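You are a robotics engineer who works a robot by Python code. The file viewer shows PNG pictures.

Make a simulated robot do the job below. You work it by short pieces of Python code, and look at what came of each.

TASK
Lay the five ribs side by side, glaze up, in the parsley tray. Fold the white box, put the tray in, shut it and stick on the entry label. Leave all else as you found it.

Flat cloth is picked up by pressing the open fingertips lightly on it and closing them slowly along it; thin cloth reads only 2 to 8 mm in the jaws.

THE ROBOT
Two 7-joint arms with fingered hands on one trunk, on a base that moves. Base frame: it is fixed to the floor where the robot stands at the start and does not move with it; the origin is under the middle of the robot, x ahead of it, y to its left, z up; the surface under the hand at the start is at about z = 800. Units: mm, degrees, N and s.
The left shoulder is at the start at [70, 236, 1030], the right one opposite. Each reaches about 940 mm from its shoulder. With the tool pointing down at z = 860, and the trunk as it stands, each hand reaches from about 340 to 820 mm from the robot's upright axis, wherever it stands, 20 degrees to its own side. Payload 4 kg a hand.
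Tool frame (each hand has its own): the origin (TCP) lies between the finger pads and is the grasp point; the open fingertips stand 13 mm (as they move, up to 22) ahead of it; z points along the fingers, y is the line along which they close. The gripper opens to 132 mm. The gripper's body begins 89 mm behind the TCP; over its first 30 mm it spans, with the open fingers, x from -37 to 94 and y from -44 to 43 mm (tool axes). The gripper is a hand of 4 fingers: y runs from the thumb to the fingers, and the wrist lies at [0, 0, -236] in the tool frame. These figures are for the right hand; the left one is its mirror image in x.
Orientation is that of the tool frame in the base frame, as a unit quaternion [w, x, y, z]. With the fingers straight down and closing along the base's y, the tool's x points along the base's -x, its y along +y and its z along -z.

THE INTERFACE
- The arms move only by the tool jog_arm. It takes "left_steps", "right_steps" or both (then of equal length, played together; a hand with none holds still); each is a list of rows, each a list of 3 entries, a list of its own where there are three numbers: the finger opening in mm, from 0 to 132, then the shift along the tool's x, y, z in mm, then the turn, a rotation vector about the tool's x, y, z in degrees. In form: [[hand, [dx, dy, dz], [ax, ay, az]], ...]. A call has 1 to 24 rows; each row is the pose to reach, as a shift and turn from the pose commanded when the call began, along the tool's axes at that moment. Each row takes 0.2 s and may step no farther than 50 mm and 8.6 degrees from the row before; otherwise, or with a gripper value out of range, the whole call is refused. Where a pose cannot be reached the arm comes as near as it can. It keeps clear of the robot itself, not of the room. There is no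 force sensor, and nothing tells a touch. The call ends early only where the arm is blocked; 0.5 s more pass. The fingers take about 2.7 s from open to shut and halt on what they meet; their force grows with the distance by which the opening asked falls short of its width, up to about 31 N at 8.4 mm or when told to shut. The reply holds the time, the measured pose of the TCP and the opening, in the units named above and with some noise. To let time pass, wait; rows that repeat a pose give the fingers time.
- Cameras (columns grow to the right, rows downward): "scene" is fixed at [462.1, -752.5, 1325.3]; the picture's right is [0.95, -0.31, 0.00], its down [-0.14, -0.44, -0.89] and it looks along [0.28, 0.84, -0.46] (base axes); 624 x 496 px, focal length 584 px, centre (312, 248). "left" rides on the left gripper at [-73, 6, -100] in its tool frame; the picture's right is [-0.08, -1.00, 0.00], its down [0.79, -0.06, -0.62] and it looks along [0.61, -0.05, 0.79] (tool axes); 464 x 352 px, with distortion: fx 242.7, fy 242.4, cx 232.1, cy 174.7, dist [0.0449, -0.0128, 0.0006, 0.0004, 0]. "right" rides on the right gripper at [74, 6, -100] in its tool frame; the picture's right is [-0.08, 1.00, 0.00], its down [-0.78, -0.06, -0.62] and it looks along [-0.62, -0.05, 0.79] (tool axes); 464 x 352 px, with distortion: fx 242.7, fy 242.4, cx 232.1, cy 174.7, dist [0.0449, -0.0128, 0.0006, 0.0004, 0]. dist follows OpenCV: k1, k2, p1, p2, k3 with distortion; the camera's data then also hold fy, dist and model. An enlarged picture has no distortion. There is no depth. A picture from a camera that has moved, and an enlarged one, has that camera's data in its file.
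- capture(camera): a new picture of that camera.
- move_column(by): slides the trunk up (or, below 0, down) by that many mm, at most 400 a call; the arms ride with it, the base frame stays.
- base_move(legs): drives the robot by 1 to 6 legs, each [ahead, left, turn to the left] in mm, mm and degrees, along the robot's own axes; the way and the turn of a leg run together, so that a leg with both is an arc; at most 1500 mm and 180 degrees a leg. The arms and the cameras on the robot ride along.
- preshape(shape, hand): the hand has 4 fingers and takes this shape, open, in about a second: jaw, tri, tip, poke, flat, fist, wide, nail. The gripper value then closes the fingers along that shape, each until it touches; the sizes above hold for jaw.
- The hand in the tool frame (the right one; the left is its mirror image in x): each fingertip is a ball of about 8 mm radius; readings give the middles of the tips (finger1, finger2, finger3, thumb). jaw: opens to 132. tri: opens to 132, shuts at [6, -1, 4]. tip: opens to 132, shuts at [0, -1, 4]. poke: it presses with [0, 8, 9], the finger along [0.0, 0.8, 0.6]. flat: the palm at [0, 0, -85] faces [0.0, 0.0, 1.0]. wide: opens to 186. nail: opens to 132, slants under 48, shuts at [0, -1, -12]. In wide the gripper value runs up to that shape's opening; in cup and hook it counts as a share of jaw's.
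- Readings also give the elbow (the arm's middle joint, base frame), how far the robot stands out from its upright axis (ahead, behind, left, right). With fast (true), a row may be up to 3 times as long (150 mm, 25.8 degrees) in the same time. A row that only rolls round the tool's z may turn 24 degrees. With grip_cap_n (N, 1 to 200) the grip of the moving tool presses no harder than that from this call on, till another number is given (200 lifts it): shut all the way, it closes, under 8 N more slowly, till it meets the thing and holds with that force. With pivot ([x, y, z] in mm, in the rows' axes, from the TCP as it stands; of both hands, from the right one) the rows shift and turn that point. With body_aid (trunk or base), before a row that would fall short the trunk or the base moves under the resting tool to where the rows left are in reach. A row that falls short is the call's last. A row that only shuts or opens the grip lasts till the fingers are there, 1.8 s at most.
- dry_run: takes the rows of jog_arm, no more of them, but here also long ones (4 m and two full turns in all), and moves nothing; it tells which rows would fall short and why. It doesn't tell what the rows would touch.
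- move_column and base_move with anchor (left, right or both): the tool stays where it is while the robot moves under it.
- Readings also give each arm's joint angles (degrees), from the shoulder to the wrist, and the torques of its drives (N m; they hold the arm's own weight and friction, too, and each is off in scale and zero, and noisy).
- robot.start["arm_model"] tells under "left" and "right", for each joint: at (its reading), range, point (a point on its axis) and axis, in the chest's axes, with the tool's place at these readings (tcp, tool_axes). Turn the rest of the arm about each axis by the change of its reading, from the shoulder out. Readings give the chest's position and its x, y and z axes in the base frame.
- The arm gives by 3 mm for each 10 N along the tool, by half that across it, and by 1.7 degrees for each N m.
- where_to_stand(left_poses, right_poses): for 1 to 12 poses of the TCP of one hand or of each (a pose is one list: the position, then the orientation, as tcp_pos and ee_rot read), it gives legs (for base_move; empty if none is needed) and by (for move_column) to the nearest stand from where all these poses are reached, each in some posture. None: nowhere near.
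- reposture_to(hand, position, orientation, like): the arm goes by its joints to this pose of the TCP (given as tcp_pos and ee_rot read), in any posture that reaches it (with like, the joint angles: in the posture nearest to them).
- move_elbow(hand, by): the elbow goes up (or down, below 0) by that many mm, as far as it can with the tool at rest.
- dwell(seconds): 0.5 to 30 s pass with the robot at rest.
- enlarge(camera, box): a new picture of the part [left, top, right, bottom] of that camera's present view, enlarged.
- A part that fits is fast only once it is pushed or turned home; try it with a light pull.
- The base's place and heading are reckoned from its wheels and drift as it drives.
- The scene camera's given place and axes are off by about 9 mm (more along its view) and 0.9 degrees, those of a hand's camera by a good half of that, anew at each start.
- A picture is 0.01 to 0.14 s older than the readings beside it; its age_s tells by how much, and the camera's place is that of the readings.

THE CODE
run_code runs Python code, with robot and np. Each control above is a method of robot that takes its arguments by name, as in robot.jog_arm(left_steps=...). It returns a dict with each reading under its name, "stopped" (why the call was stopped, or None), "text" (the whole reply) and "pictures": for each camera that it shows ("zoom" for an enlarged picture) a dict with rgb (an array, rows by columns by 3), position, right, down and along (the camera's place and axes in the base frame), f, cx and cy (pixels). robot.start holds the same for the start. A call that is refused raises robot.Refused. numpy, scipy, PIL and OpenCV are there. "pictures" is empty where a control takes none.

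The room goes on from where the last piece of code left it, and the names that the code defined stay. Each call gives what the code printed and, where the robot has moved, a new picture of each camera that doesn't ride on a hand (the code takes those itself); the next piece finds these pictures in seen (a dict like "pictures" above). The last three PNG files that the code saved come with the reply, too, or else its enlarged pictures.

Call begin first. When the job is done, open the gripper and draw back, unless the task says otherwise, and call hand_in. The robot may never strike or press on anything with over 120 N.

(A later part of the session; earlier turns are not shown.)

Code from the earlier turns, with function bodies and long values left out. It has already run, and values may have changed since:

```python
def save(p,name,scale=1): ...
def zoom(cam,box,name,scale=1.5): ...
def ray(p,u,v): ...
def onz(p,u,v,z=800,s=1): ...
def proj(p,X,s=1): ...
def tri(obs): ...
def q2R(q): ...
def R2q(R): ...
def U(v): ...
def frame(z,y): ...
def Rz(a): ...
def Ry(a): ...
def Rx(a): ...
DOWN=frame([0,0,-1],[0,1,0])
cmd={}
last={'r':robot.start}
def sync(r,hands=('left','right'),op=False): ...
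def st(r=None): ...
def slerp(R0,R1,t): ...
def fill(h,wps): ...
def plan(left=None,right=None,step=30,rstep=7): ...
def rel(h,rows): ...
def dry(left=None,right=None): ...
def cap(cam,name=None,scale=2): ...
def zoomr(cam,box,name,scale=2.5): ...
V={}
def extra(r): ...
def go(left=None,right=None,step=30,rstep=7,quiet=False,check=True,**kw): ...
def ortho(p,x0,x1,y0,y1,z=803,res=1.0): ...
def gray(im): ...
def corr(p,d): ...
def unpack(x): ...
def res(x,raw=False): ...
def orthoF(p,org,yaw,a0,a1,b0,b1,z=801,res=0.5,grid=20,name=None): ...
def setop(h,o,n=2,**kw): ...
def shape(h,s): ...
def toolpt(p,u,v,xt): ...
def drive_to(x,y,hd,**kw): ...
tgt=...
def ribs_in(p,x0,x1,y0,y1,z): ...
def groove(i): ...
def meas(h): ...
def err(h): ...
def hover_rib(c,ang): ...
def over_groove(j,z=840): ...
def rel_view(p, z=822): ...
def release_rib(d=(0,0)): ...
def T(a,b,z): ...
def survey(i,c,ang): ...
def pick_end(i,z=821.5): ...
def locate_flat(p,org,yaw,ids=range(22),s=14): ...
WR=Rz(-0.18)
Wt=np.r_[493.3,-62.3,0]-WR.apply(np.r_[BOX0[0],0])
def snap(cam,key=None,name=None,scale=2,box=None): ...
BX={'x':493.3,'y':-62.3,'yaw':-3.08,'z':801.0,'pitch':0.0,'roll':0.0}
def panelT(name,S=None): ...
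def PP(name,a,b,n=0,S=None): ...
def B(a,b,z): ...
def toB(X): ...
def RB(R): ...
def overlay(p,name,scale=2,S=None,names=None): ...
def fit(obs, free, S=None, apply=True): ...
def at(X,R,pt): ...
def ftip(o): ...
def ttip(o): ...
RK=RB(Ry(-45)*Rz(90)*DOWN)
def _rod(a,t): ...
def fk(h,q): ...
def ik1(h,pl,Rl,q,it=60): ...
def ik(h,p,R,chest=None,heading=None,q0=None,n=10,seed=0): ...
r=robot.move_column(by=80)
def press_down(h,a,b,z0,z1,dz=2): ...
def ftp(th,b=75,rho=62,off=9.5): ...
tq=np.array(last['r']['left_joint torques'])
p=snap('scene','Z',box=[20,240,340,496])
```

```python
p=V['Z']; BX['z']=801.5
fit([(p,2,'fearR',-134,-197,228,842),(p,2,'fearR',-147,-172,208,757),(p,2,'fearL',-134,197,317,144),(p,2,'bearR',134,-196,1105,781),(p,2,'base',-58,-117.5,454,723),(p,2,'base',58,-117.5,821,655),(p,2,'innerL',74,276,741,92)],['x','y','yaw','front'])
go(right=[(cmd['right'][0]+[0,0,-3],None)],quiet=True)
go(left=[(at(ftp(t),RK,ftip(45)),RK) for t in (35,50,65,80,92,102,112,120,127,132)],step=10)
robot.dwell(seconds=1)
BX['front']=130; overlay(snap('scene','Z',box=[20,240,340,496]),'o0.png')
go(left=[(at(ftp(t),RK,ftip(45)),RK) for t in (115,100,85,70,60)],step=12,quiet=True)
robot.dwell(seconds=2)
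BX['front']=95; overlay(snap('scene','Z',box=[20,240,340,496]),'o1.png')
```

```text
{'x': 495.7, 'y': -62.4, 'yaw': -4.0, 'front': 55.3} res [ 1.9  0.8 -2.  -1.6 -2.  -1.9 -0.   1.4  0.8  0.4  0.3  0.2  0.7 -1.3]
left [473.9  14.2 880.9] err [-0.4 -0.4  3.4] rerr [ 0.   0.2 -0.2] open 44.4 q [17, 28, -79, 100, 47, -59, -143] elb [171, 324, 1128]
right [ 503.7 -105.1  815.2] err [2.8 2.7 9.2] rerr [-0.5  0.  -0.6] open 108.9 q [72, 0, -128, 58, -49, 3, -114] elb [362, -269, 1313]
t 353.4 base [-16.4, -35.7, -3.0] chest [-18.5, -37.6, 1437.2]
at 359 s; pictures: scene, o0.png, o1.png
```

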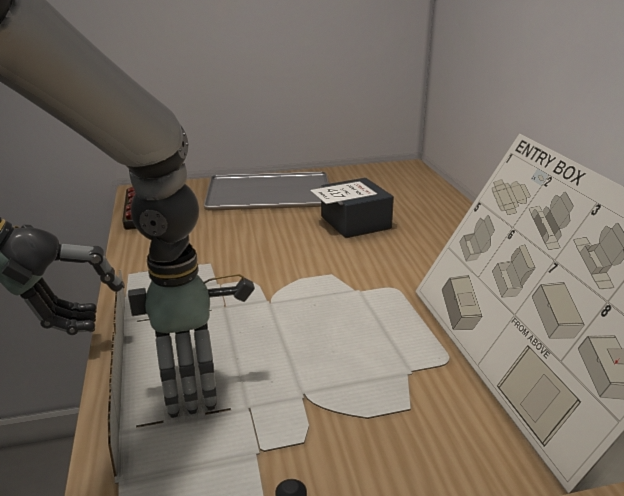

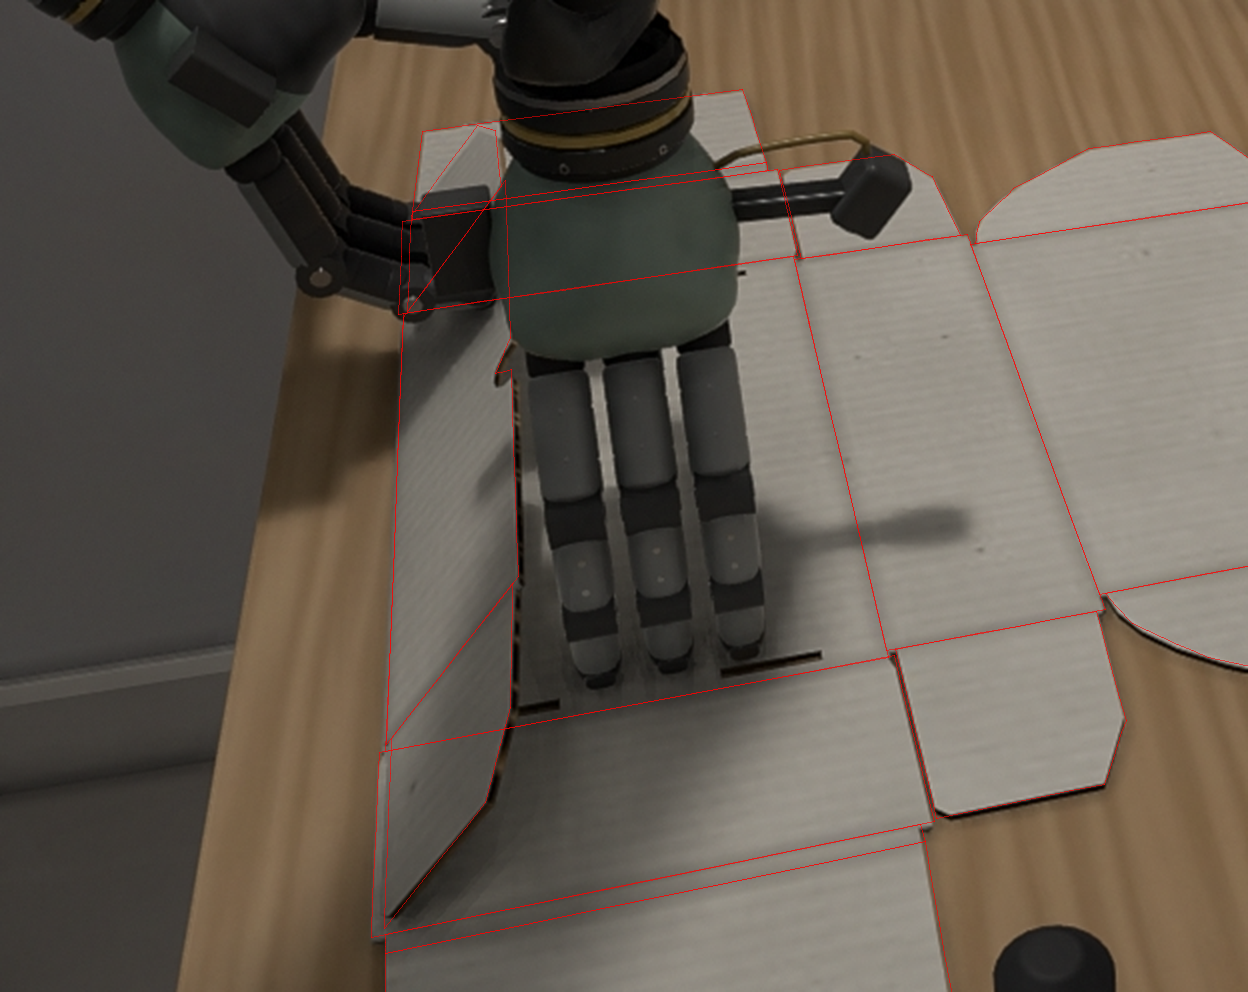

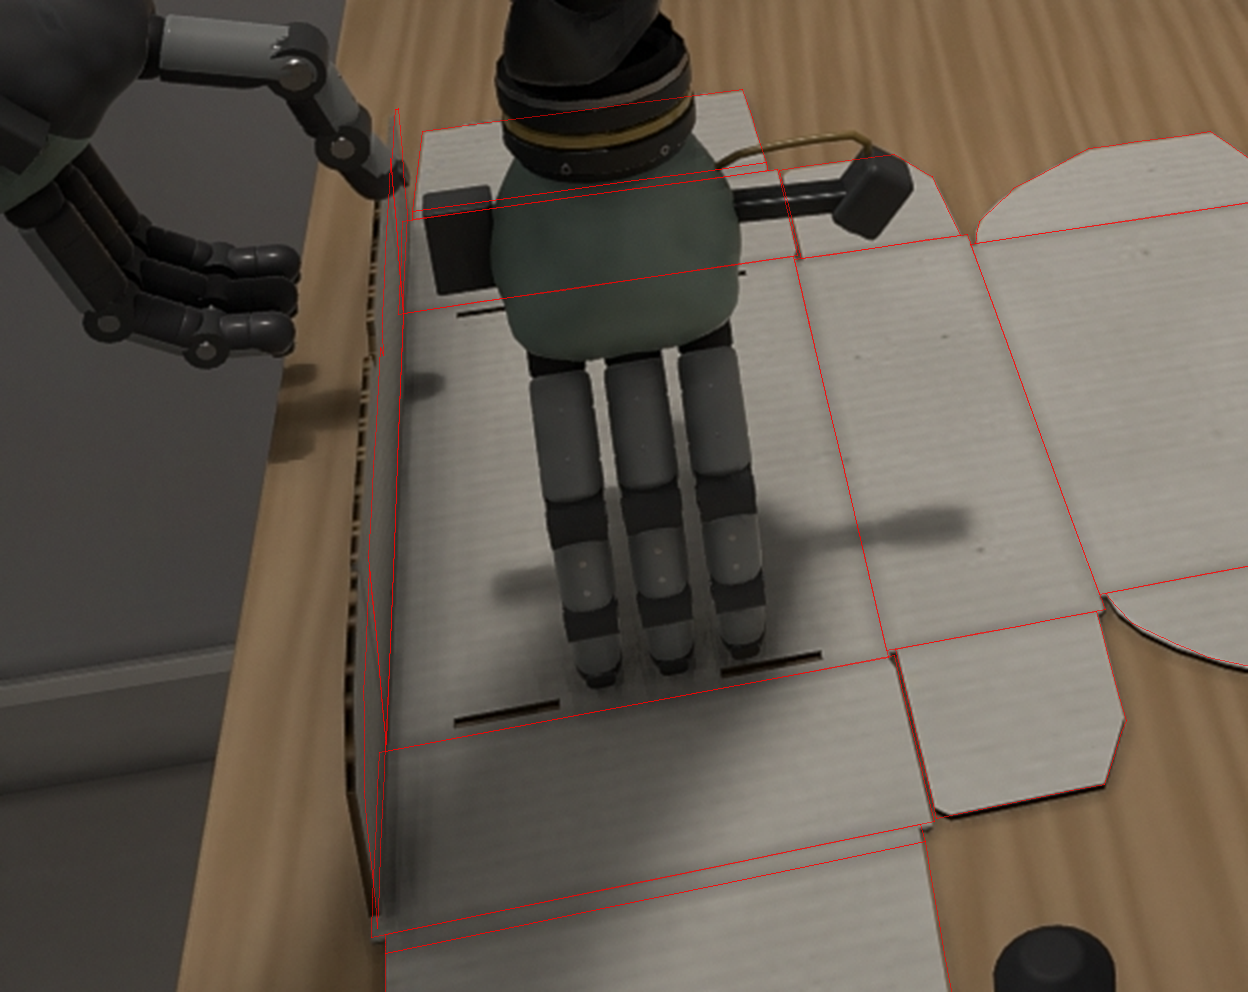

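```python
BX['front']=91.5
RV=RB(Rz(90)*DOWN)
def earp(phi,s,back=False,rho=55,off=11,z=25):
    t=np.radians(phi); sa=-1 if back else 1
    return B(sa*(-79+rho*np.sin(t)-off*np.cos(t)),s*(121+rho*np.cos(t)+off*np.sin(t)),z)
TH=ttip(110)
go(left=[(cmd['left'][0]+[-25,0,25],None),(at(B(-125,176,110),RV,TH),RV,110),(at(B(-112,176,25),RV,TH),RV)],step=20)
snap('left',None,'l0.png')
go(left=[(at(earp(t,1),RV,TH),RV) for t in list(range(0,131,12))+[130,138]],step=12)
robot.dwell(seconds=1)
BX['fearL']=137; overlay(snap('left'),'l1.png',names=['front','fearL','base'])
go(left=[(at(earp(t,1),RV,TH),RV) for t in (120,105,90,75)],step=14,quiet=True)
BX['fearL']=97; overlay(snap('left','ZL'),'l2.png',names=['front','fearL','base'])
```

```text
left [333.3 125.5 831.2] err [1.4 0.  1.2] rerr [ 0.2 -0.2 -0.1] open 108.5 q [-18, 2, -7, 109, -16, -90, -158] elb [-14, 210, 1099]
right [ 503.9 -105.3  815.3] err [3.  2.5 9.3] rerr [-0.5  0.  -0.5] open 109.8 q [72, 0, -128, 58, -49, 3, -114] elb [362, -272, 1313]
t 362.8 base [-16.4, -35.7, -3.0] chest [-18.4, -36.3, 1435.9]
left [404.3  33.6 832.5] err [0.8 1.9 2.5] rerr [ 0.1 -0.2  0. ] open 110.1 q [-2, 1, -20, 94, -14, -92, -148] elb [81, 185, 1091]
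right [ 502.6 -105.3  815.5] err [1.7 2.5 9.5] rerr [-0.2 -0.3 -0.5] open 109.3 q [72, 0, -128, 59, -49, 2, -114] elb [364, -273, 1312]
t 365.9 base [-16.3, -35.7, -3.0] chest [-18.1, -36.5, 1435.9]
at 369 s; pictures: scene, l0.png, l1.png, l2.png
```

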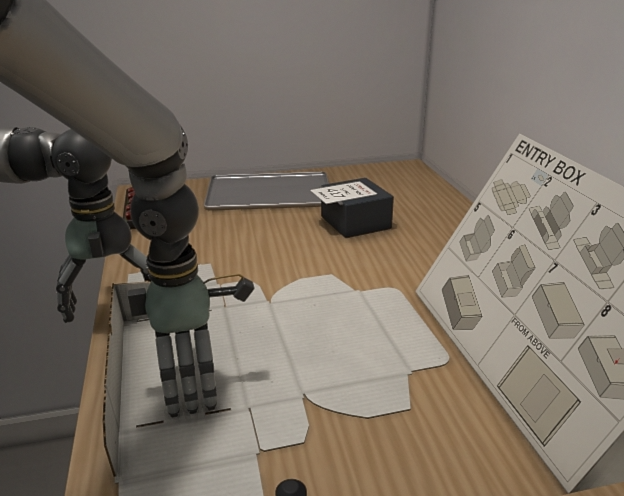

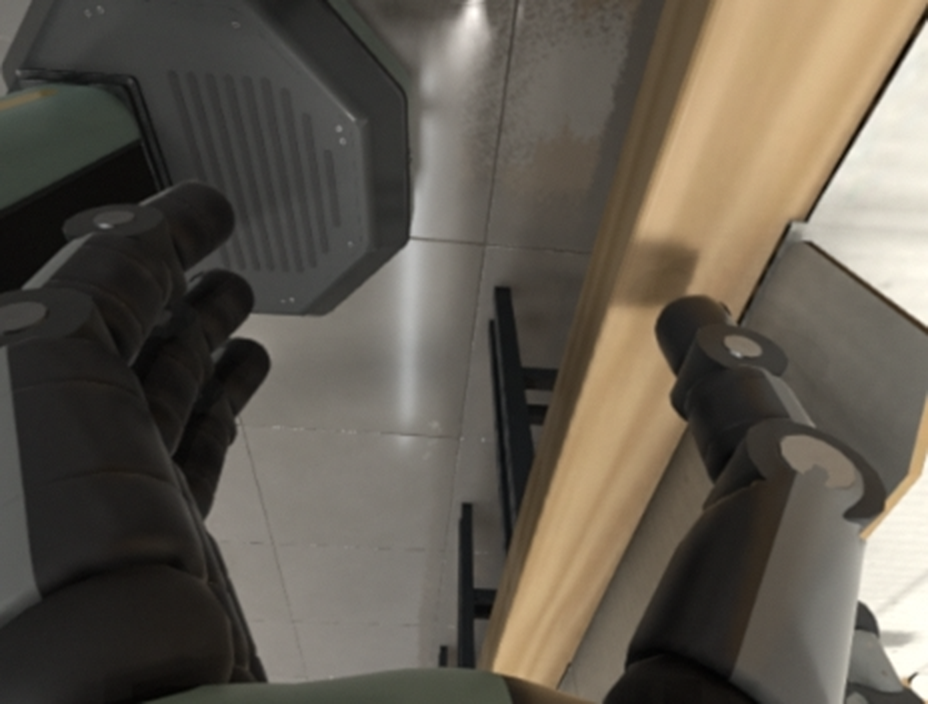

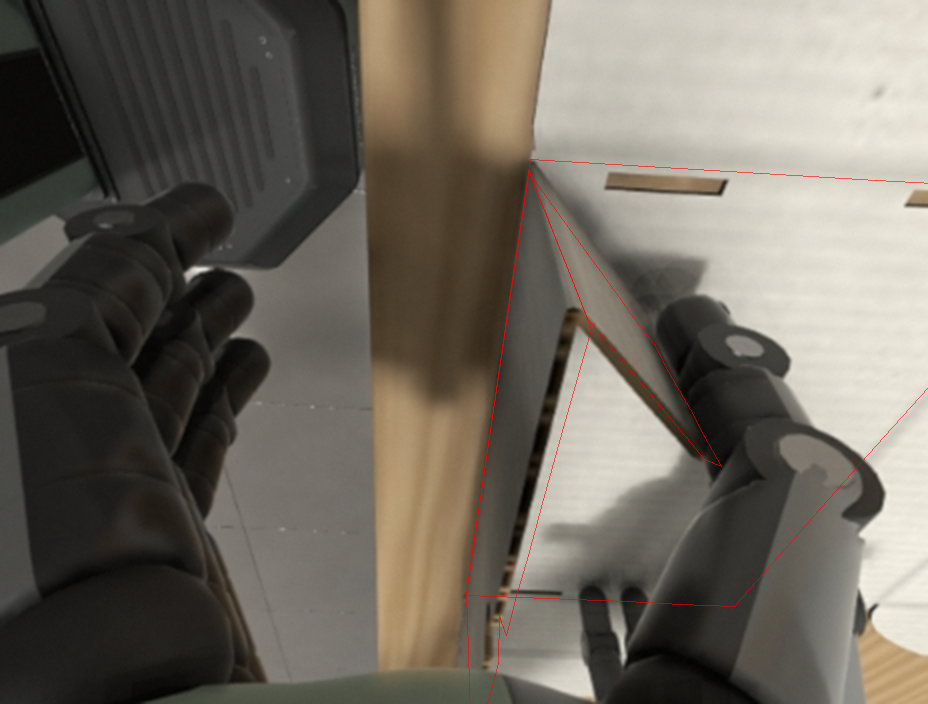

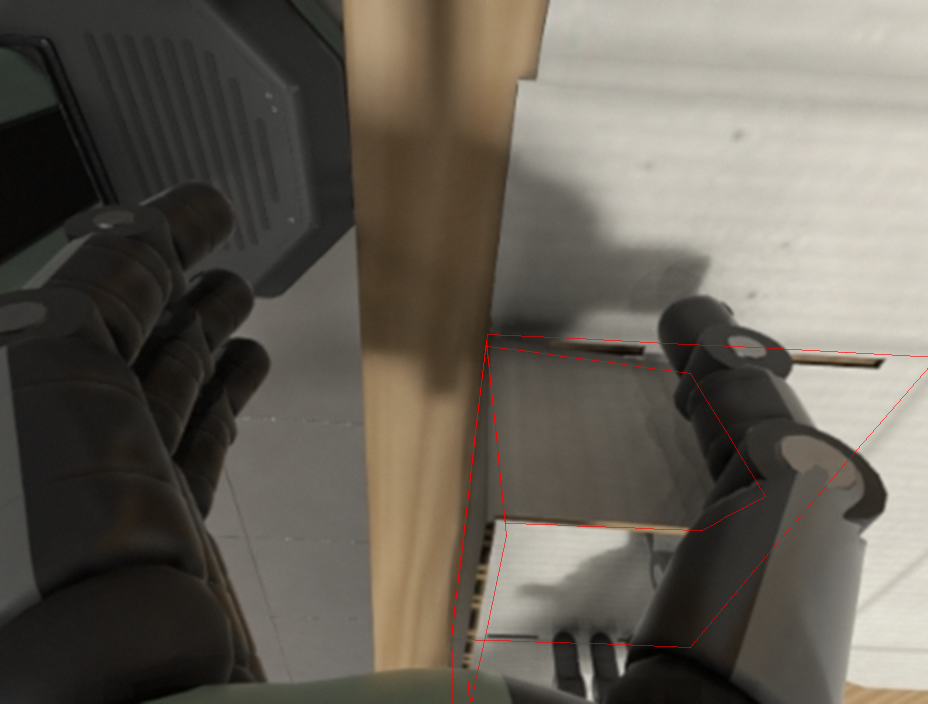

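```python
BX['front']=89
go(left=[(cmd['left'][0]+[0,12,0],None),(cmd['left'][0]+[0,12,90],None)],right=[(cmd['right'][0]+[0,0,15],None),(cmd['right'][0]+[0,0,105],None)],step=20,quiet=True)
go(left=[(B(10,100,115),RV,70),(B(12,35,100),RV),(B(12,35,30),RV)],right=[(B(-30,-130,120),RB(Rz(135)*DOWN)),(at(B(-125,-176,110),RV,TH),RV,110),(at(B(-112,-176,25),RV,TH),RV)],step=25,rstep=8)
go(left=[(B(12,35,8),RV)],step=5)
go(right=[(at(earp(t,-1),RV,TH),RV) for t in list(range(0,131,12))+[130,138]],step=12)
robot.dwell(seconds=1)
BX['fearR']=137; overlay(snap('right'),'r1.png',names=['front','fearR','base'])
go(right=[(at(earp(t,-1),RV,TH),RV) for t in (120,105,90,75)],step=14,quiet=True)
go(right=[(cmd['right'][0]+[0,-12,0],None),(cmd['right'][0]+[0,-12,90],None)],step=20,quiet=True)
BX['fearR']=97; overlay(snap('right','ZR'),'r2.png',names=['front','fearR','fearL','base'])
```

```text
left [512.  -27.9 832.4] err [1.9 0.4 1.4] rerr [ 0.2 -0.2 -0.1] open 69.8 q [18, -6, -21, 68, -14, -87, -145] elb [194, 138, 1119]
right [ 308.8 -224.5  830.7] err [1.4 1.2 0.7] rerr [ 0.2 -0.1 -0.1] open 109.8 q [64, 36, -118, 107, -53, -31, -24] elb [291, -471, 1299]
t 375.8 base [-16.4, -35.7, -3.0] chest [-14.2, -39.7, 1437.1]
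left [513.1 -28.3 817.4] err [3.  0.  8.4] rerr [ 0.3  0.4 -0.1] open 70.5 q [19, -6, -21, 64, -14, -84, -145] elb [204, 138, 1121]
right [ 307.5 -225.2  830.1] err [0.1 0.5 0.1] rerr [ 0.2 -0.2 -0.1] open 109.8 q [64, 36, -118, 106, -53, -31, -24] elb [291, -471, 1299]
t 377.3 base [-16.4, -35.6, -3.0] chest [-17.2, -38.6, 1437.4]
left [512.8 -28.4 817.6] err [ 2.7 -0.1  8.6] rerr [ 0.1  0.7 -0.1] open 69.3 q [19, -6, -21, 64, -15, -84, -145] elb [199, 134, 1125]
right [ 392.6 -142.2  830.6] err [1.3 0.6 0.6] rerr [ 0.2 -0.2 -0.1] open 109.9 q [65, 20, -111, 88, -59, -23, -22] elb [334, -381, 1288]
t 380.6 base [-16.3, -35.7, -3.0] chest [-16.9, -38.2, 1437.3]
at 385 s; pictures: scene, r1.png, r2.png
```

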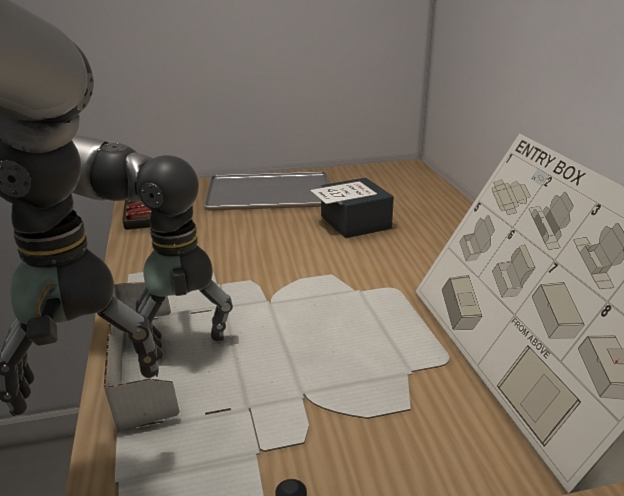

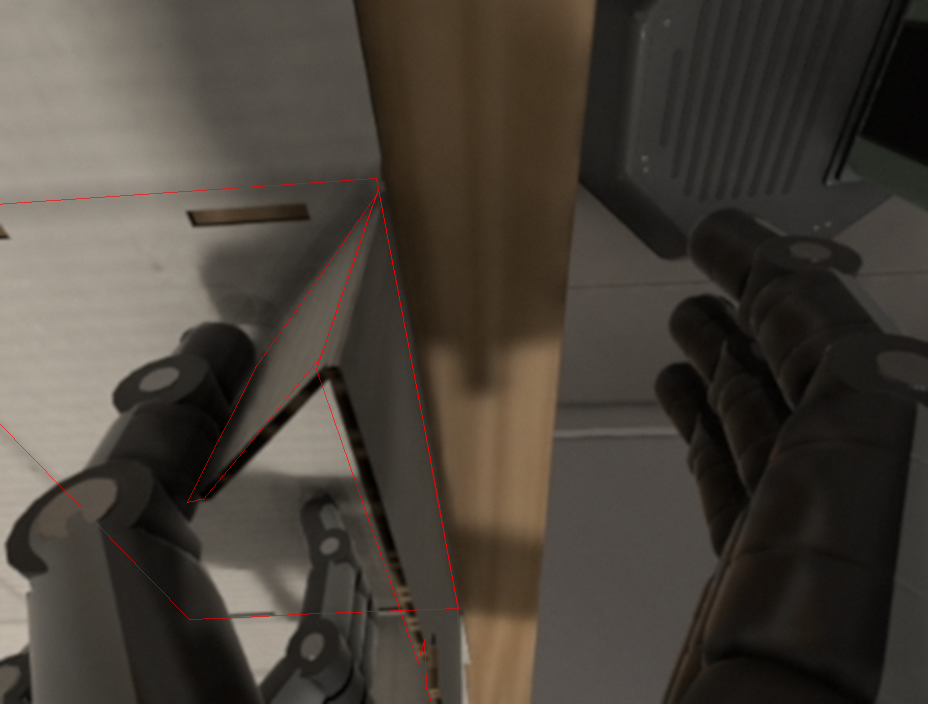

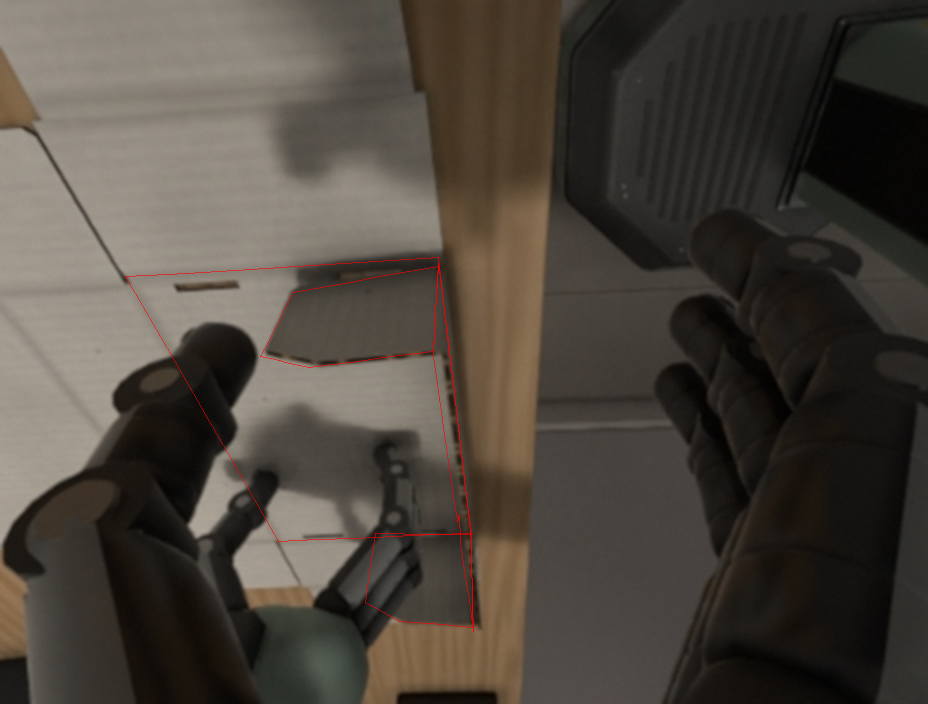

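```python
go(left=[(cmd['left'][0]+[0,0,20],None),(B(0,60,140),RV)],step=20,quiet=True)
RROD=RB(Rx(24)*frame([0.66,-0.75,0],[0.75,0.66,0])); TW=np.array([0,-103,-13.])
def lidp(th,b=98,r=51,dl=14,off=11):
    t=np.radians(th);u=np.radians(th+dl)
    return B(79+74*np.cos(t)+r*np.cos(u)+off*np.sin(u),b,74*np.sin(t)+r*np.sin(u)-off*np.cos(u))
for cx in (-16,60):
    print(cx)
    for th in (20,90,131): print(th,ik('left',at(lidp(th),RROD,TW),RROD,chest=[cx,-40,1437],n=8)[:3])
    print('pinch',ik('right',B(-79,-30,55),RV,chest=[cx,-40,1437],n=6)[:1],ik('right',B(-79,-30,170),RV,chest=[cx,-40,1437],n=6)[:1])
    Rs=RB(Rx(35)*Rz(90)*DOWN); print('sidehold',ik('right',B(-28,-165,10),Rs,chest=[cx,-40,1437],n=6)[:1])
st()
```

```text
-16
20 []
90 [([31, 38, -57, 67, -10, 21, 115], 57, [237, 375, 1198]), ([24, 32, -36, 65, -27, 17, 101], 55, [219, 350, 1169]), ([24, -1, 36, 51, -69, -27, 50], 15, [230, 197, 1131])]
131 [([9, 35, -32, 76, -23, 16, 98], 58, [148, 372, 1152]), ([21, 44, -59, 78, -1, 19, 115], 57, [185, 406, 1192]), ([28, 46, -73, 77, 9, 19, 123], 49, [207, 414, 1211])]
pinch [([70, 10, -113, 83, -61, -17, -16], 23, [358, -328, 1305])] [([90, 10, -119, 100, -61, -5, 0], 23, [383, -331, 1422])]
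sidehold [([45, 40, -83, 70, -43, 11, -70], 41, [231, -491, 1237])]
60
20 [([47, 1, 107, 10, -1, -58, -58], 8, [387, 215, 1194]), ([44, 11, -72, 10, -1, 48, 120], 8, [388, 216, 1194])]
90 [([9, 36, -30, 82, -24, 12, 100], 59, [223, 379, 1157]), ([22, 46, -58, 83, -2, 15, 117], 55, [263, 418, 1204]), ([31, 49, -74, 83, 8, 15, 125], 47, [288, 426, 1228])]
131 [([-4, 38, -27, 89, -19, 14, 96], 55, [158, 394, 1155]), ([13, 51, -63, 90, 8, 15, 115], 54, [222, 439, 1207]), ([23, 53, -79, 89, 18, 14, 121], 51, [251, 444, 1226])]
pinch [([68, 12, -116, 96, -62, -24, -6], 22, [428, -340, 1298])] [([90, 10, -120, 113, -62, -12, 12], 22, [459, -330, 1421])]
sidehold [([42, 50, -90, 86, -33, 5, -65], 51, [269, -532, 1252])]
left [500.7  -3.  943.2] err [ 0.8 -0.5  2.2] rerr [ 0.2 -0.2 -0.1] open 69.0 q [14, -8, -15, 91, -16, -106, -149] elb [172, 129, 1111]
right [ 392.9 -212.1  919.4] err [ 0.4  1.3 -0.6] rerr [ 0.2 -0.1 -0.1] open 109.9 q [75, 34, -109, 106, -66, -20, -19] elb [322, -462, 1348]
t 387.1 base [-16.4, -35.7, -3.0] chest [-14.4, -39.9, 1436.7]
at 387 s; pictures: scene
```

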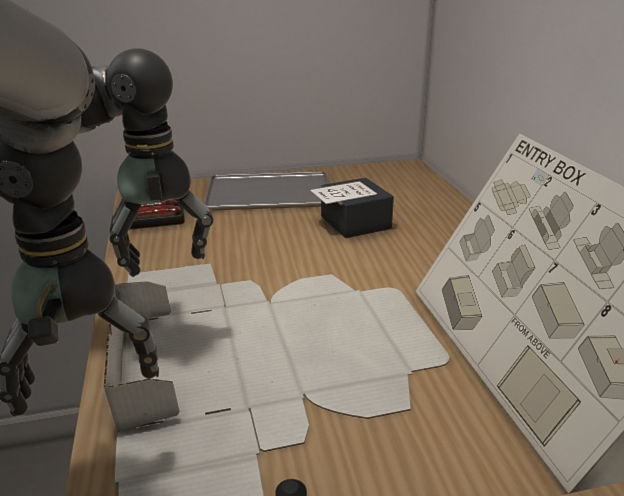

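```python
print('plate',tri([(V['K1'],447,620,2),(V['R5'],146,241,2)]))
for z in (850,880,900,930): print(z,onz(V['K1'],354,571,z,2),onz(V['K1'],630,586,z,2),onz(V['R5'],410,124,z,2),onz(V['R5'],222,352,z,2),onz(V['L4'],835,0,z,2))
go(left=[(B(-60,200,260),RB(Rz(130)*DOWN))],right=[(B(-150,-130,190),RV)],step=35,rstep=8,quiet=True)
drive_to(85,-40,-3)
r=robot.move_column(by=-45); sync(r)
tgt=at(B(100,260,230),RROD,TW)
r=robot.reposture_to(hand='left',position=[float(x) for x in tgt],orientation=R2q(RROD),like=[20,45,-55,85,-5,15,115]); sync(r); print(extra(r)); st()
r=shape('left','wide'); print(r['left_opening'],r['left_fingertips'])
snap('left','K1','l.png'); snap('right','K2','r.png');
```

```text
plate (array([ 470.805, -491.505,  863.546]), [3.1, 3.1])
850 [ 341.091 -375.738  850.   ] [ 742.634 -410.495  850.   ] [ 329.402 -410.054  850.   ] [ 531.542 -428.229  850.   ] [ 673.362 -448.147  850.   ]
880 [ 354.056 -317.794  880.   ] [ 721.589 -349.608  880.   ] [ 321.784 -411.989  880.   ] [ 500.963 -428.099  880.   ] [ 667.736 -416.577  880.   ]
900 [ 362.699 -279.165  900.   ] [ 707.56  -309.016  900.   ] [ 316.706 -413.279  900.   ] [ 480.577 -428.013  900.   ] [ 663.986 -395.53   900.   ]
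930 [ 375.664 -221.221  930.   ] [ 686.515 -248.128  930.   ] [ 309.088 -415.213  930.   ] [ 449.998 -427.883  930.   ] [ 658.36 -363.96  930.  ]
NOT MOVED (chunk 0 of 6 rows): ['left hand would fall short: row 3, 4, 5, 6 (row 3: joint 6 at its end (1 is at the shoulder); short by 18.0 mm and 4.0 degrees; another posture of the arm reaches the last pose; with body_aid the robot looks for a place from which the rows are in reach)']
Traceback (most recent call last):
  File "code78", line 4, in <module>
    go(left=[(B(-60,200,260),RB(Rz(130)*DOWN))],right=[(B(-150,-130,190),RV)],step=35,rstep=8,quiet=True)
    ~~^^^^^^^^^^^^^^^^^^^^^^^^^^^^^^^^^^^^^^^^^^^^^^^^^^^^^^^^^^^^^^^^^^^^^^^^^^^^^^^^^^^^^^^^^^^^^^^^^^^
  File "code15", line 18, in go
    print('NOT MOVED (chunk %d of %d rows):'%(i,n),[l for l in t.split('\n') if 'short' in l]); raise RuntimeError('short')
                                                                                                ^^^^^^^^^^^^^^^^^^^^^^^^^^^
RuntimeError: short
at 387 s; pictures: scene
```

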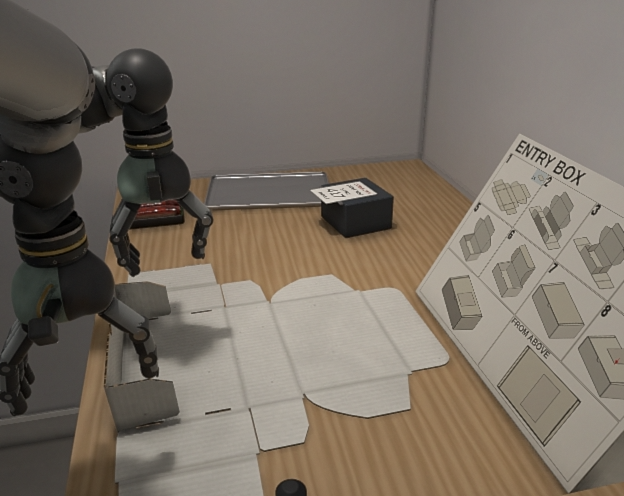

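```python
go(left=[(B(0,150,190),RB(Ry(-35)*Rz(110)*DOWN)),(B(20,200,230),RB(Ry(-45)*Rz(190)*DOWN)),(B(60,230,250),RB(Rz(-20)*Ry(-55)*Rz(270)*DOWN)),(B(100,230,250),RROD)],right=[(B(-150,-130,190),RV)],step=35,rstep=8)
drive_to(85,-40,-3)
r=robot.move_column(by=-45); sync(r)
r=shape('left','wide'); print(r['left_opening'],r['left_fingertips'])
snap('left','K1','l.png'); snap('right','K2','r.png'); st()
```

```text
msg: ["left hand out of reach, approached as far as the arm can: row 18 (row 18: the arm would meet the robot's body; short by 2.0 mm and 3.0 degrees)"]
STOPPED None
left [ 534.4  137.1 1033.9] err [-27.9 -19.7 -12.7] rerr [ 42.4  -4.7 -23.6] open 69.0 q [-12, -9, -1, 124, 11, -68, -93] elb [19, 138, 1096]
right [ 338.  -182.7  991.5] err [ 1.  -1.1  0.5] rerr [ 0.2 -0.1 -0.1] open 109.9 q [85, 31, -112, 123, -71, -17, 1] elb [343, -448, 1395]
t 391.1 base [-16.4, -35.7, -3.0] chest [-15.0, -39.4, 1437.1]
Traceback (most recent call last):
  File "code79", line 2, in <module>
    go(left=[(B(0,150,190),RB(Ry(-35)*Rz(110)*DOWN)),(B(20,200,230),RB(Ry(-45)*Rz(190)*DOWN)),(B(60,230,250),RB(Rz(-20)*Ry(-55)*Rz(270)*DOWN)),(B(100,230,250),RROD)],right=[(B(-150,-130,190),RV)],step=35,rstep=8)
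    ~~^^^^^^^^^^^^^^^^^^^^^^^^^^^^^^^^^^^^^^^^^^^^^^^^^^^^^^^^^^^^^^^^^^^^^^^^^^^^^^^^^^^^^^^^^^^^^^^^^^^^^^^^^^^^^^^^^^^^^^^^^^^^^^^^^^^^^^^^^^^^^^^^^^^^^^^^^^^^^^^^^^^^^^^^^^^^^^^^^^^^^^^^^^^^^^^^^^^^^^^^^^^^^^
  File "code15", line 24, in go
    print('STOPPED',r['stopped']); st(r); sync(r,list(rows)); raise RuntimeError('stopped')
                                                              ^^^^^^^^^^^^^^^^^^^^^^^^^^^^^
RuntimeError: stopped
at 391 s; pictures: scene
```

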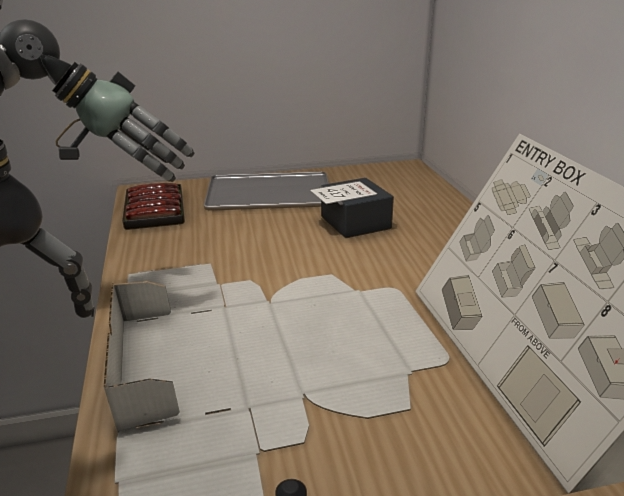

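```python
r=robot.move_elbow(hand='left',by=90); last['r']=r; st(); print(extra(r))
go(left=[(B(60,230,250),RB(Rz(-20)*Ry(-55)*Rz(270)*DOWN)),(B(100,230,250),RROD)],step=35,rstep=8)
drive_to(85,-40,-3)
r=robot.move_column(by=-45); sync(r)
r=shape('left','wide'); print(r['left_opening'],r['left_fingertips'])
snap('left','K1','l.png'); snap('right','K2','r.png'); st()
```

```text
left [ 533.3  138.9 1034. ] err [-1.1  1.8  0.1] rerr [ 0.1 -0.  -0.1] open 69.0 q [6, 45, -31, 124, -23, -65, -2] elb [128, 424, 1185]
right [ 337.5 -180.9  991.9] err [-0.5  1.8  0.4] rerr [-0.2  0.  -0. ] open 109.9 q [85, 31, -112, 123, -71, -17, 1] elb [340, -448, 1398]
t 393.3 base [-16.3, -35.7, -3.0] chest [-14.9, -38.1, 1437.5]
[]
left [ 611.1  159.6 1051.7] err [-0.4 -0.5  0.7] rerr [ 0.4  0.  -0.3] open 69.0 q [7, 25, 10, 88, -63, -2, 93] elb [141, 341, 1132]
right [ 337.8 -180.8  991.8] err [-0.2  1.9  0.3] rerr [-0.2  0.  -0. ] open 109.9 q [85, 31, -112, 123, -71, -17, 1] elb [338, -449, 1400]
t 397.9 base [-16.4, -35.7, -3.0] chest [-14.6, -37.9, 1437.6]
[] None
left [ 712.   155.3 1050.7] err [0. 0. 0.] rerr [0. 0. 0.] open 69.0 q [6, 25, 10, 88, -63, -2, 93] elb [238, 338, 1132]
right [ 439.7 -184.2  991.3] err [0. 0. 0.] rerr [0. 0. 0.] open 109.9 q [85, 31, -112, 123, -71, -17, 1] elb [442, -450, 1399]
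t 399.8 base [83.7, -42.6, -3.2] chest [86.1, -41.1, 1437.1]
151.4 [[-22.4, 97.1, -8.9], [0.0, 97.9, -9.3], [22.5, 96.2, -7.1], [0.2, -95.5, -10.0]]
left [ 711.4  154.8 1005.9] err [ 0.2 -0.1 -0.4] rerr [0. 0. 0.] open 151.4 q [7, 25, 10, 88, -62, -2, 93] elb [238, 338, 1084]
right [ 439.1 -185.4  946.9] err [ 0.1  0.1 -0.3] rerr [0. 0. 0.] open 109.9 q [85, 31, -112, 123, -71, -17, 1] elb [438, -453, 1356]
t 401.9 base [83.5, -42.6, -3.2] chest [84.7, -41.9, 1392.2]
at 402 s; pictures: scene, l.png, r.png
```

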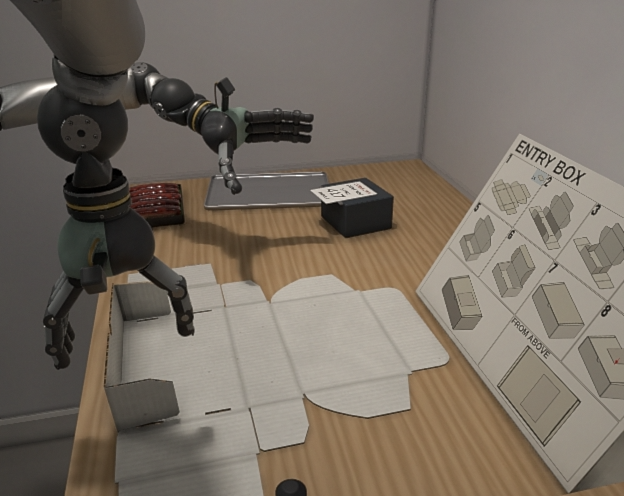

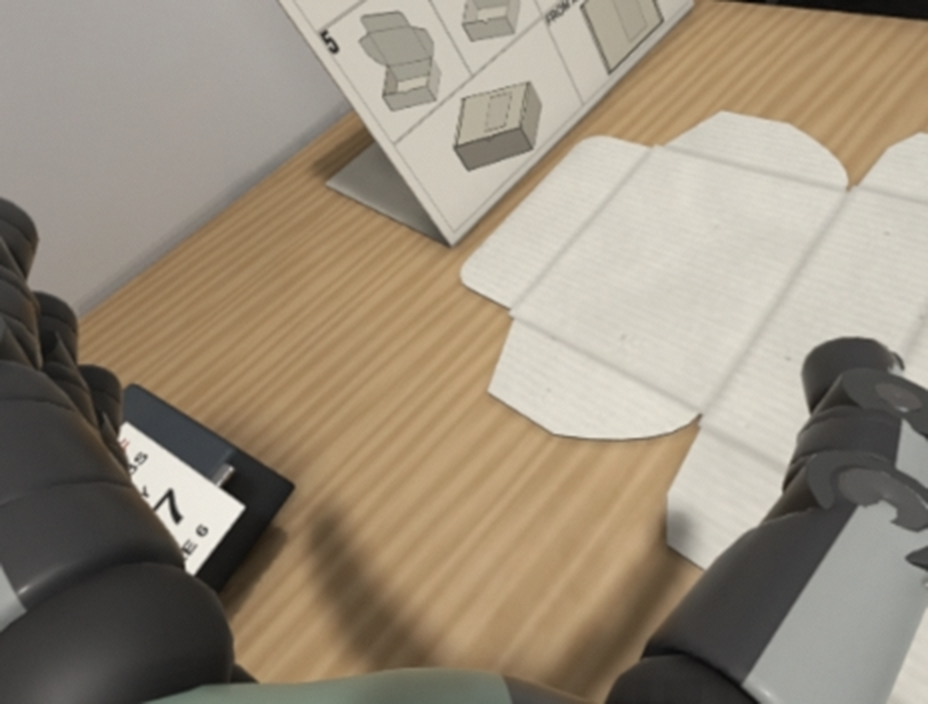

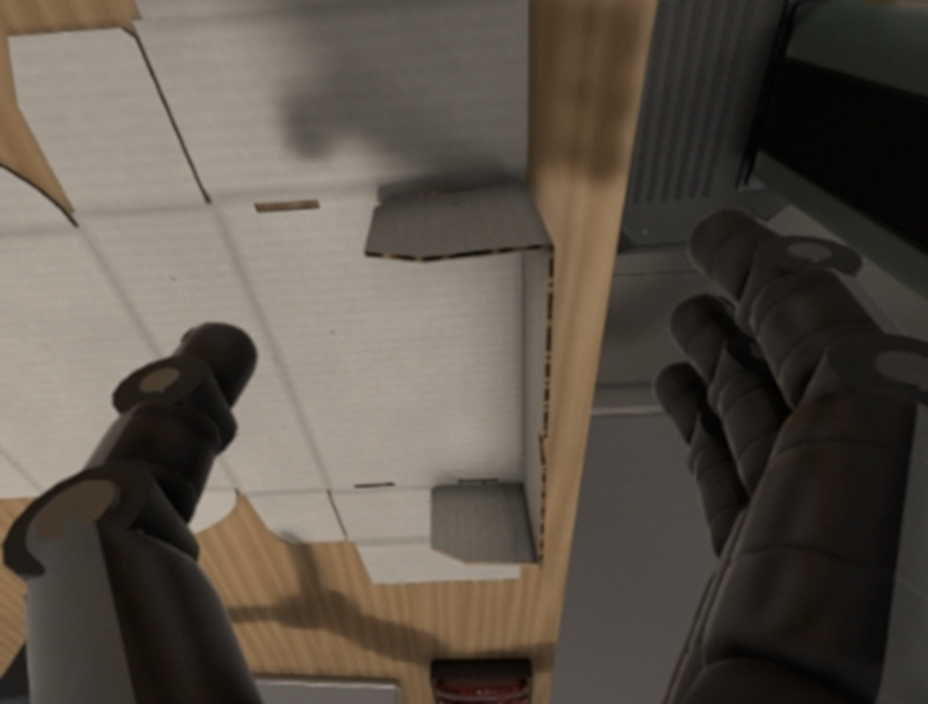

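```python
setop('left',186,3); print(last['r']['left_opening'],last['r']['left_fingertips'])
o0=[BX['x'],BX['y']]
a=locate_flat(V['K1'],o0,BX['yaw']); b=locate_flat(V['K2'],o0,BX['yaw']); c=locate_flat(snap('scene'),o0,BX['yaw']); print(a,b,c)
def reW(new,old):
    global WR,Wt
    D=Rz(new[1]-old[1]); t=np.r_[new[0],0]-D.apply(np.r_[old[0],0]); WR=D*WR; Wt=D.apply(Wt)+t
new=((a[0]*a[2]+b[0]*b[2])/(a[2]+b[2]),(a[1]*a[2]+b[1]*b[2])/(a[2]+b[2]))
reW(new,c); BX.update(x=new[0][0],y=new[0][1],yaw=new[1])
p=V['K2']
fit([(p,2,'front',-153,-121,553,246),(p,2,'front',-153,121,542,563),(p,2,'fearR',-134,-197,365,252),(p,2,'fearR',-147,-172,424,259),(p,2,'fearL',-134,197,432,548),(p,2,'fearL',-147,172,466,563)],['front','fearL','fearR'])
overlay(snap('scene',box=[20,240,460,496]),'o1.png',2.4)
```

```text
186.0 [[-22.5, 102.7, -12.0], [-0.4, 102.5, -11.9], [22.8, 103.0, -12.2], [-0.3, -101.8, -15.7]]
(array([497.157, -62.404]), np.float64(-3.6981536224890132), 7, 0.30016662155041207) (array([495.83 , -62.177]), np.float64(-3.7525622513959704), 6, 0.5697331138132884) (array([495.267, -61.445]), np.float64(-3.763208209692426), 11, 0.18470095709735057)
{'front': 85.4, 'fearL': 100.2, 'fearR': 93.2} res [ 1.2 -0.9  1.1  4.2 -2.1  0.9 -1.4 -0.1 -0.4 -0.4  1.3  0.8]
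at 403 s; pictures: scene, o1.png
```

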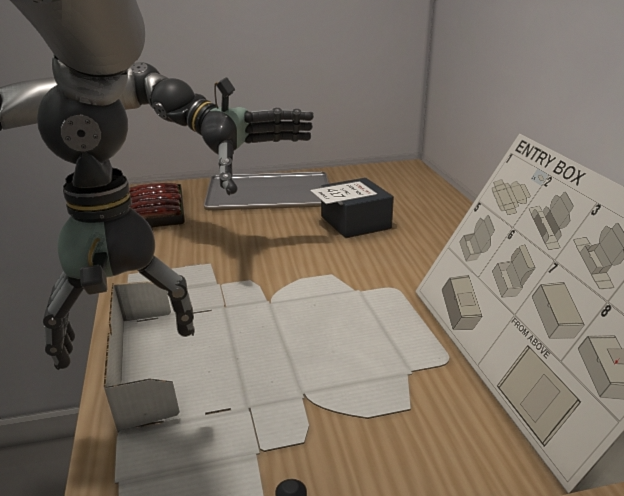

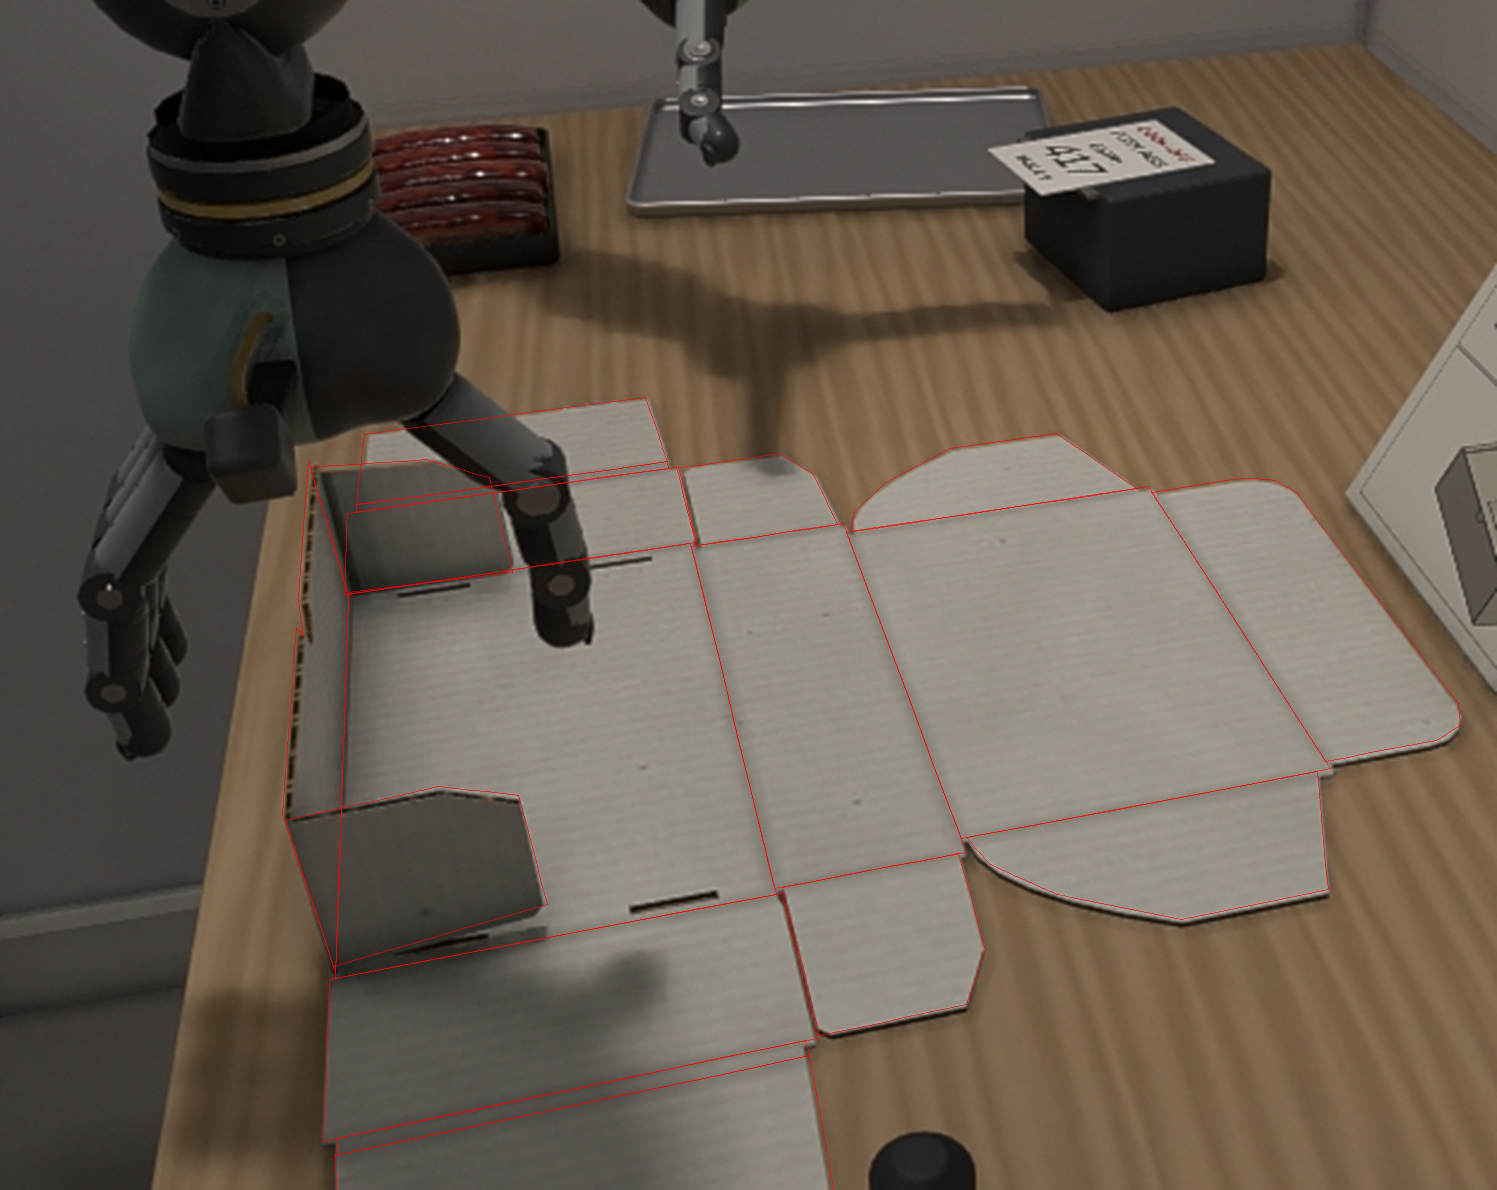

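```python
RV=RB(Rz(90)*DOWN); RROD=RB(Rx(24)*frame([0.66,-0.75,0],[0.75,0.66,0])); TW=np.array([0,-101.8,-15.7])
go(right=[(B(-85,-60,140),RV,60),(B(-85,0,115),RV,40)],left=[(at(B(200,215,90),RROD,TW),RROD)],step=25,quiet=True)
go(right=[(B(-85,0,50),RV)],left=[(at(B(200,215,20),RROD,TW),RROD)],step=15)
r=setop('right',0,3,grip_cap_n=15); print(r['right_opening'],r['right_fingertips'])
go(right=[(B(-85,0,90),RV),(B(-80,0,130),RV)],step=10)
snap('scene',box=[20,140,460,496],name='z1.png'); snap('right',None,'r.png');
```

```text
msg: ['stopped in row 5 (left hand): the arm was blocked; the commanded pose is now the measured one']
STOPPED stopped in row 5 (left hand): the arm was blocked; the commanded pose is now the measured one
left [823.1 190.8 859.5] err [23.1  6.6 15.9] rerr [ 5.4 -4.7  1.2] open 185.9 q [45, 24, -47, 14, -34, 44, 82] elb [416, 297, 1177]
right [411.7 -57.7 849.6] err [-0.  -0.9 -1.4] rerr [-0.  -0.2  0.2] open 39.4 q [75, 6, -119, 104, -64, -22, 8] elb [471, -304, 1286]
t 408.6 base [83.4, -42.7, -3.2] chest [85.6, -40.8, 1392.7]
Traceback (most recent call last):
  File "code82", line 4, in <module>
    go(right=[(B(-85,0,50),RV)],left=[(at(B(200,215,20),RROD,TW),RROD)],step=15)
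    ~~^^^^^^^^^^^^^^^^^^^^^^^^^^^^^^^^^^^^^^^^^^^^^^^^^^^^^^^^^^^^^^^^^^^^^^^^^^
  File "code15", line 24, in go
    print('STOPPED',r['stopped']); st(r); sync(r,list(rows)); raise RuntimeError('stopped')
                                                              ^^^^^^^^^^^^^^^^^^^^^^^^^^^^^
RuntimeError: stopped
at 409 s; pictures: scene
```

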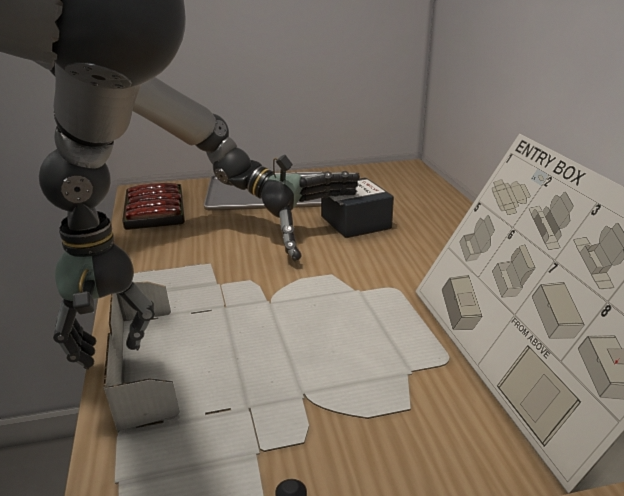

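```python
snap('scene',box=[280,150,420,260],name='z0.png')
go(left=[(cmd['left'][0]+[-5,0,25],None),(cmd['left'][0]+[-30,-10,70],RROD)],step=12)
p=snap('scene','Z',box=[305,140,445,250],name='z1.png')
```

```text
left [791.8 181.6 928.2] err [-1.3  0.8 -1.3] rerr [-1.1  1.3  0.8] open 185.9 q [26, 32, -15, 53, -50, 18, 87] elb [332, 359, 1133]
right [411.9 -57.5 849.4] err [ 0.2  0.2 -0.2] rerr [0. 0. 0.] open 39.4 q [75, 6, -119, 104, -64, -22, 8] elb [470, -306, 1288]
t 410.7 base [83.5, -42.6, -3.2] chest [85.5, -41.3, 1392.0]
at 411 s; pictures: scene, z0.png, z1.png
```

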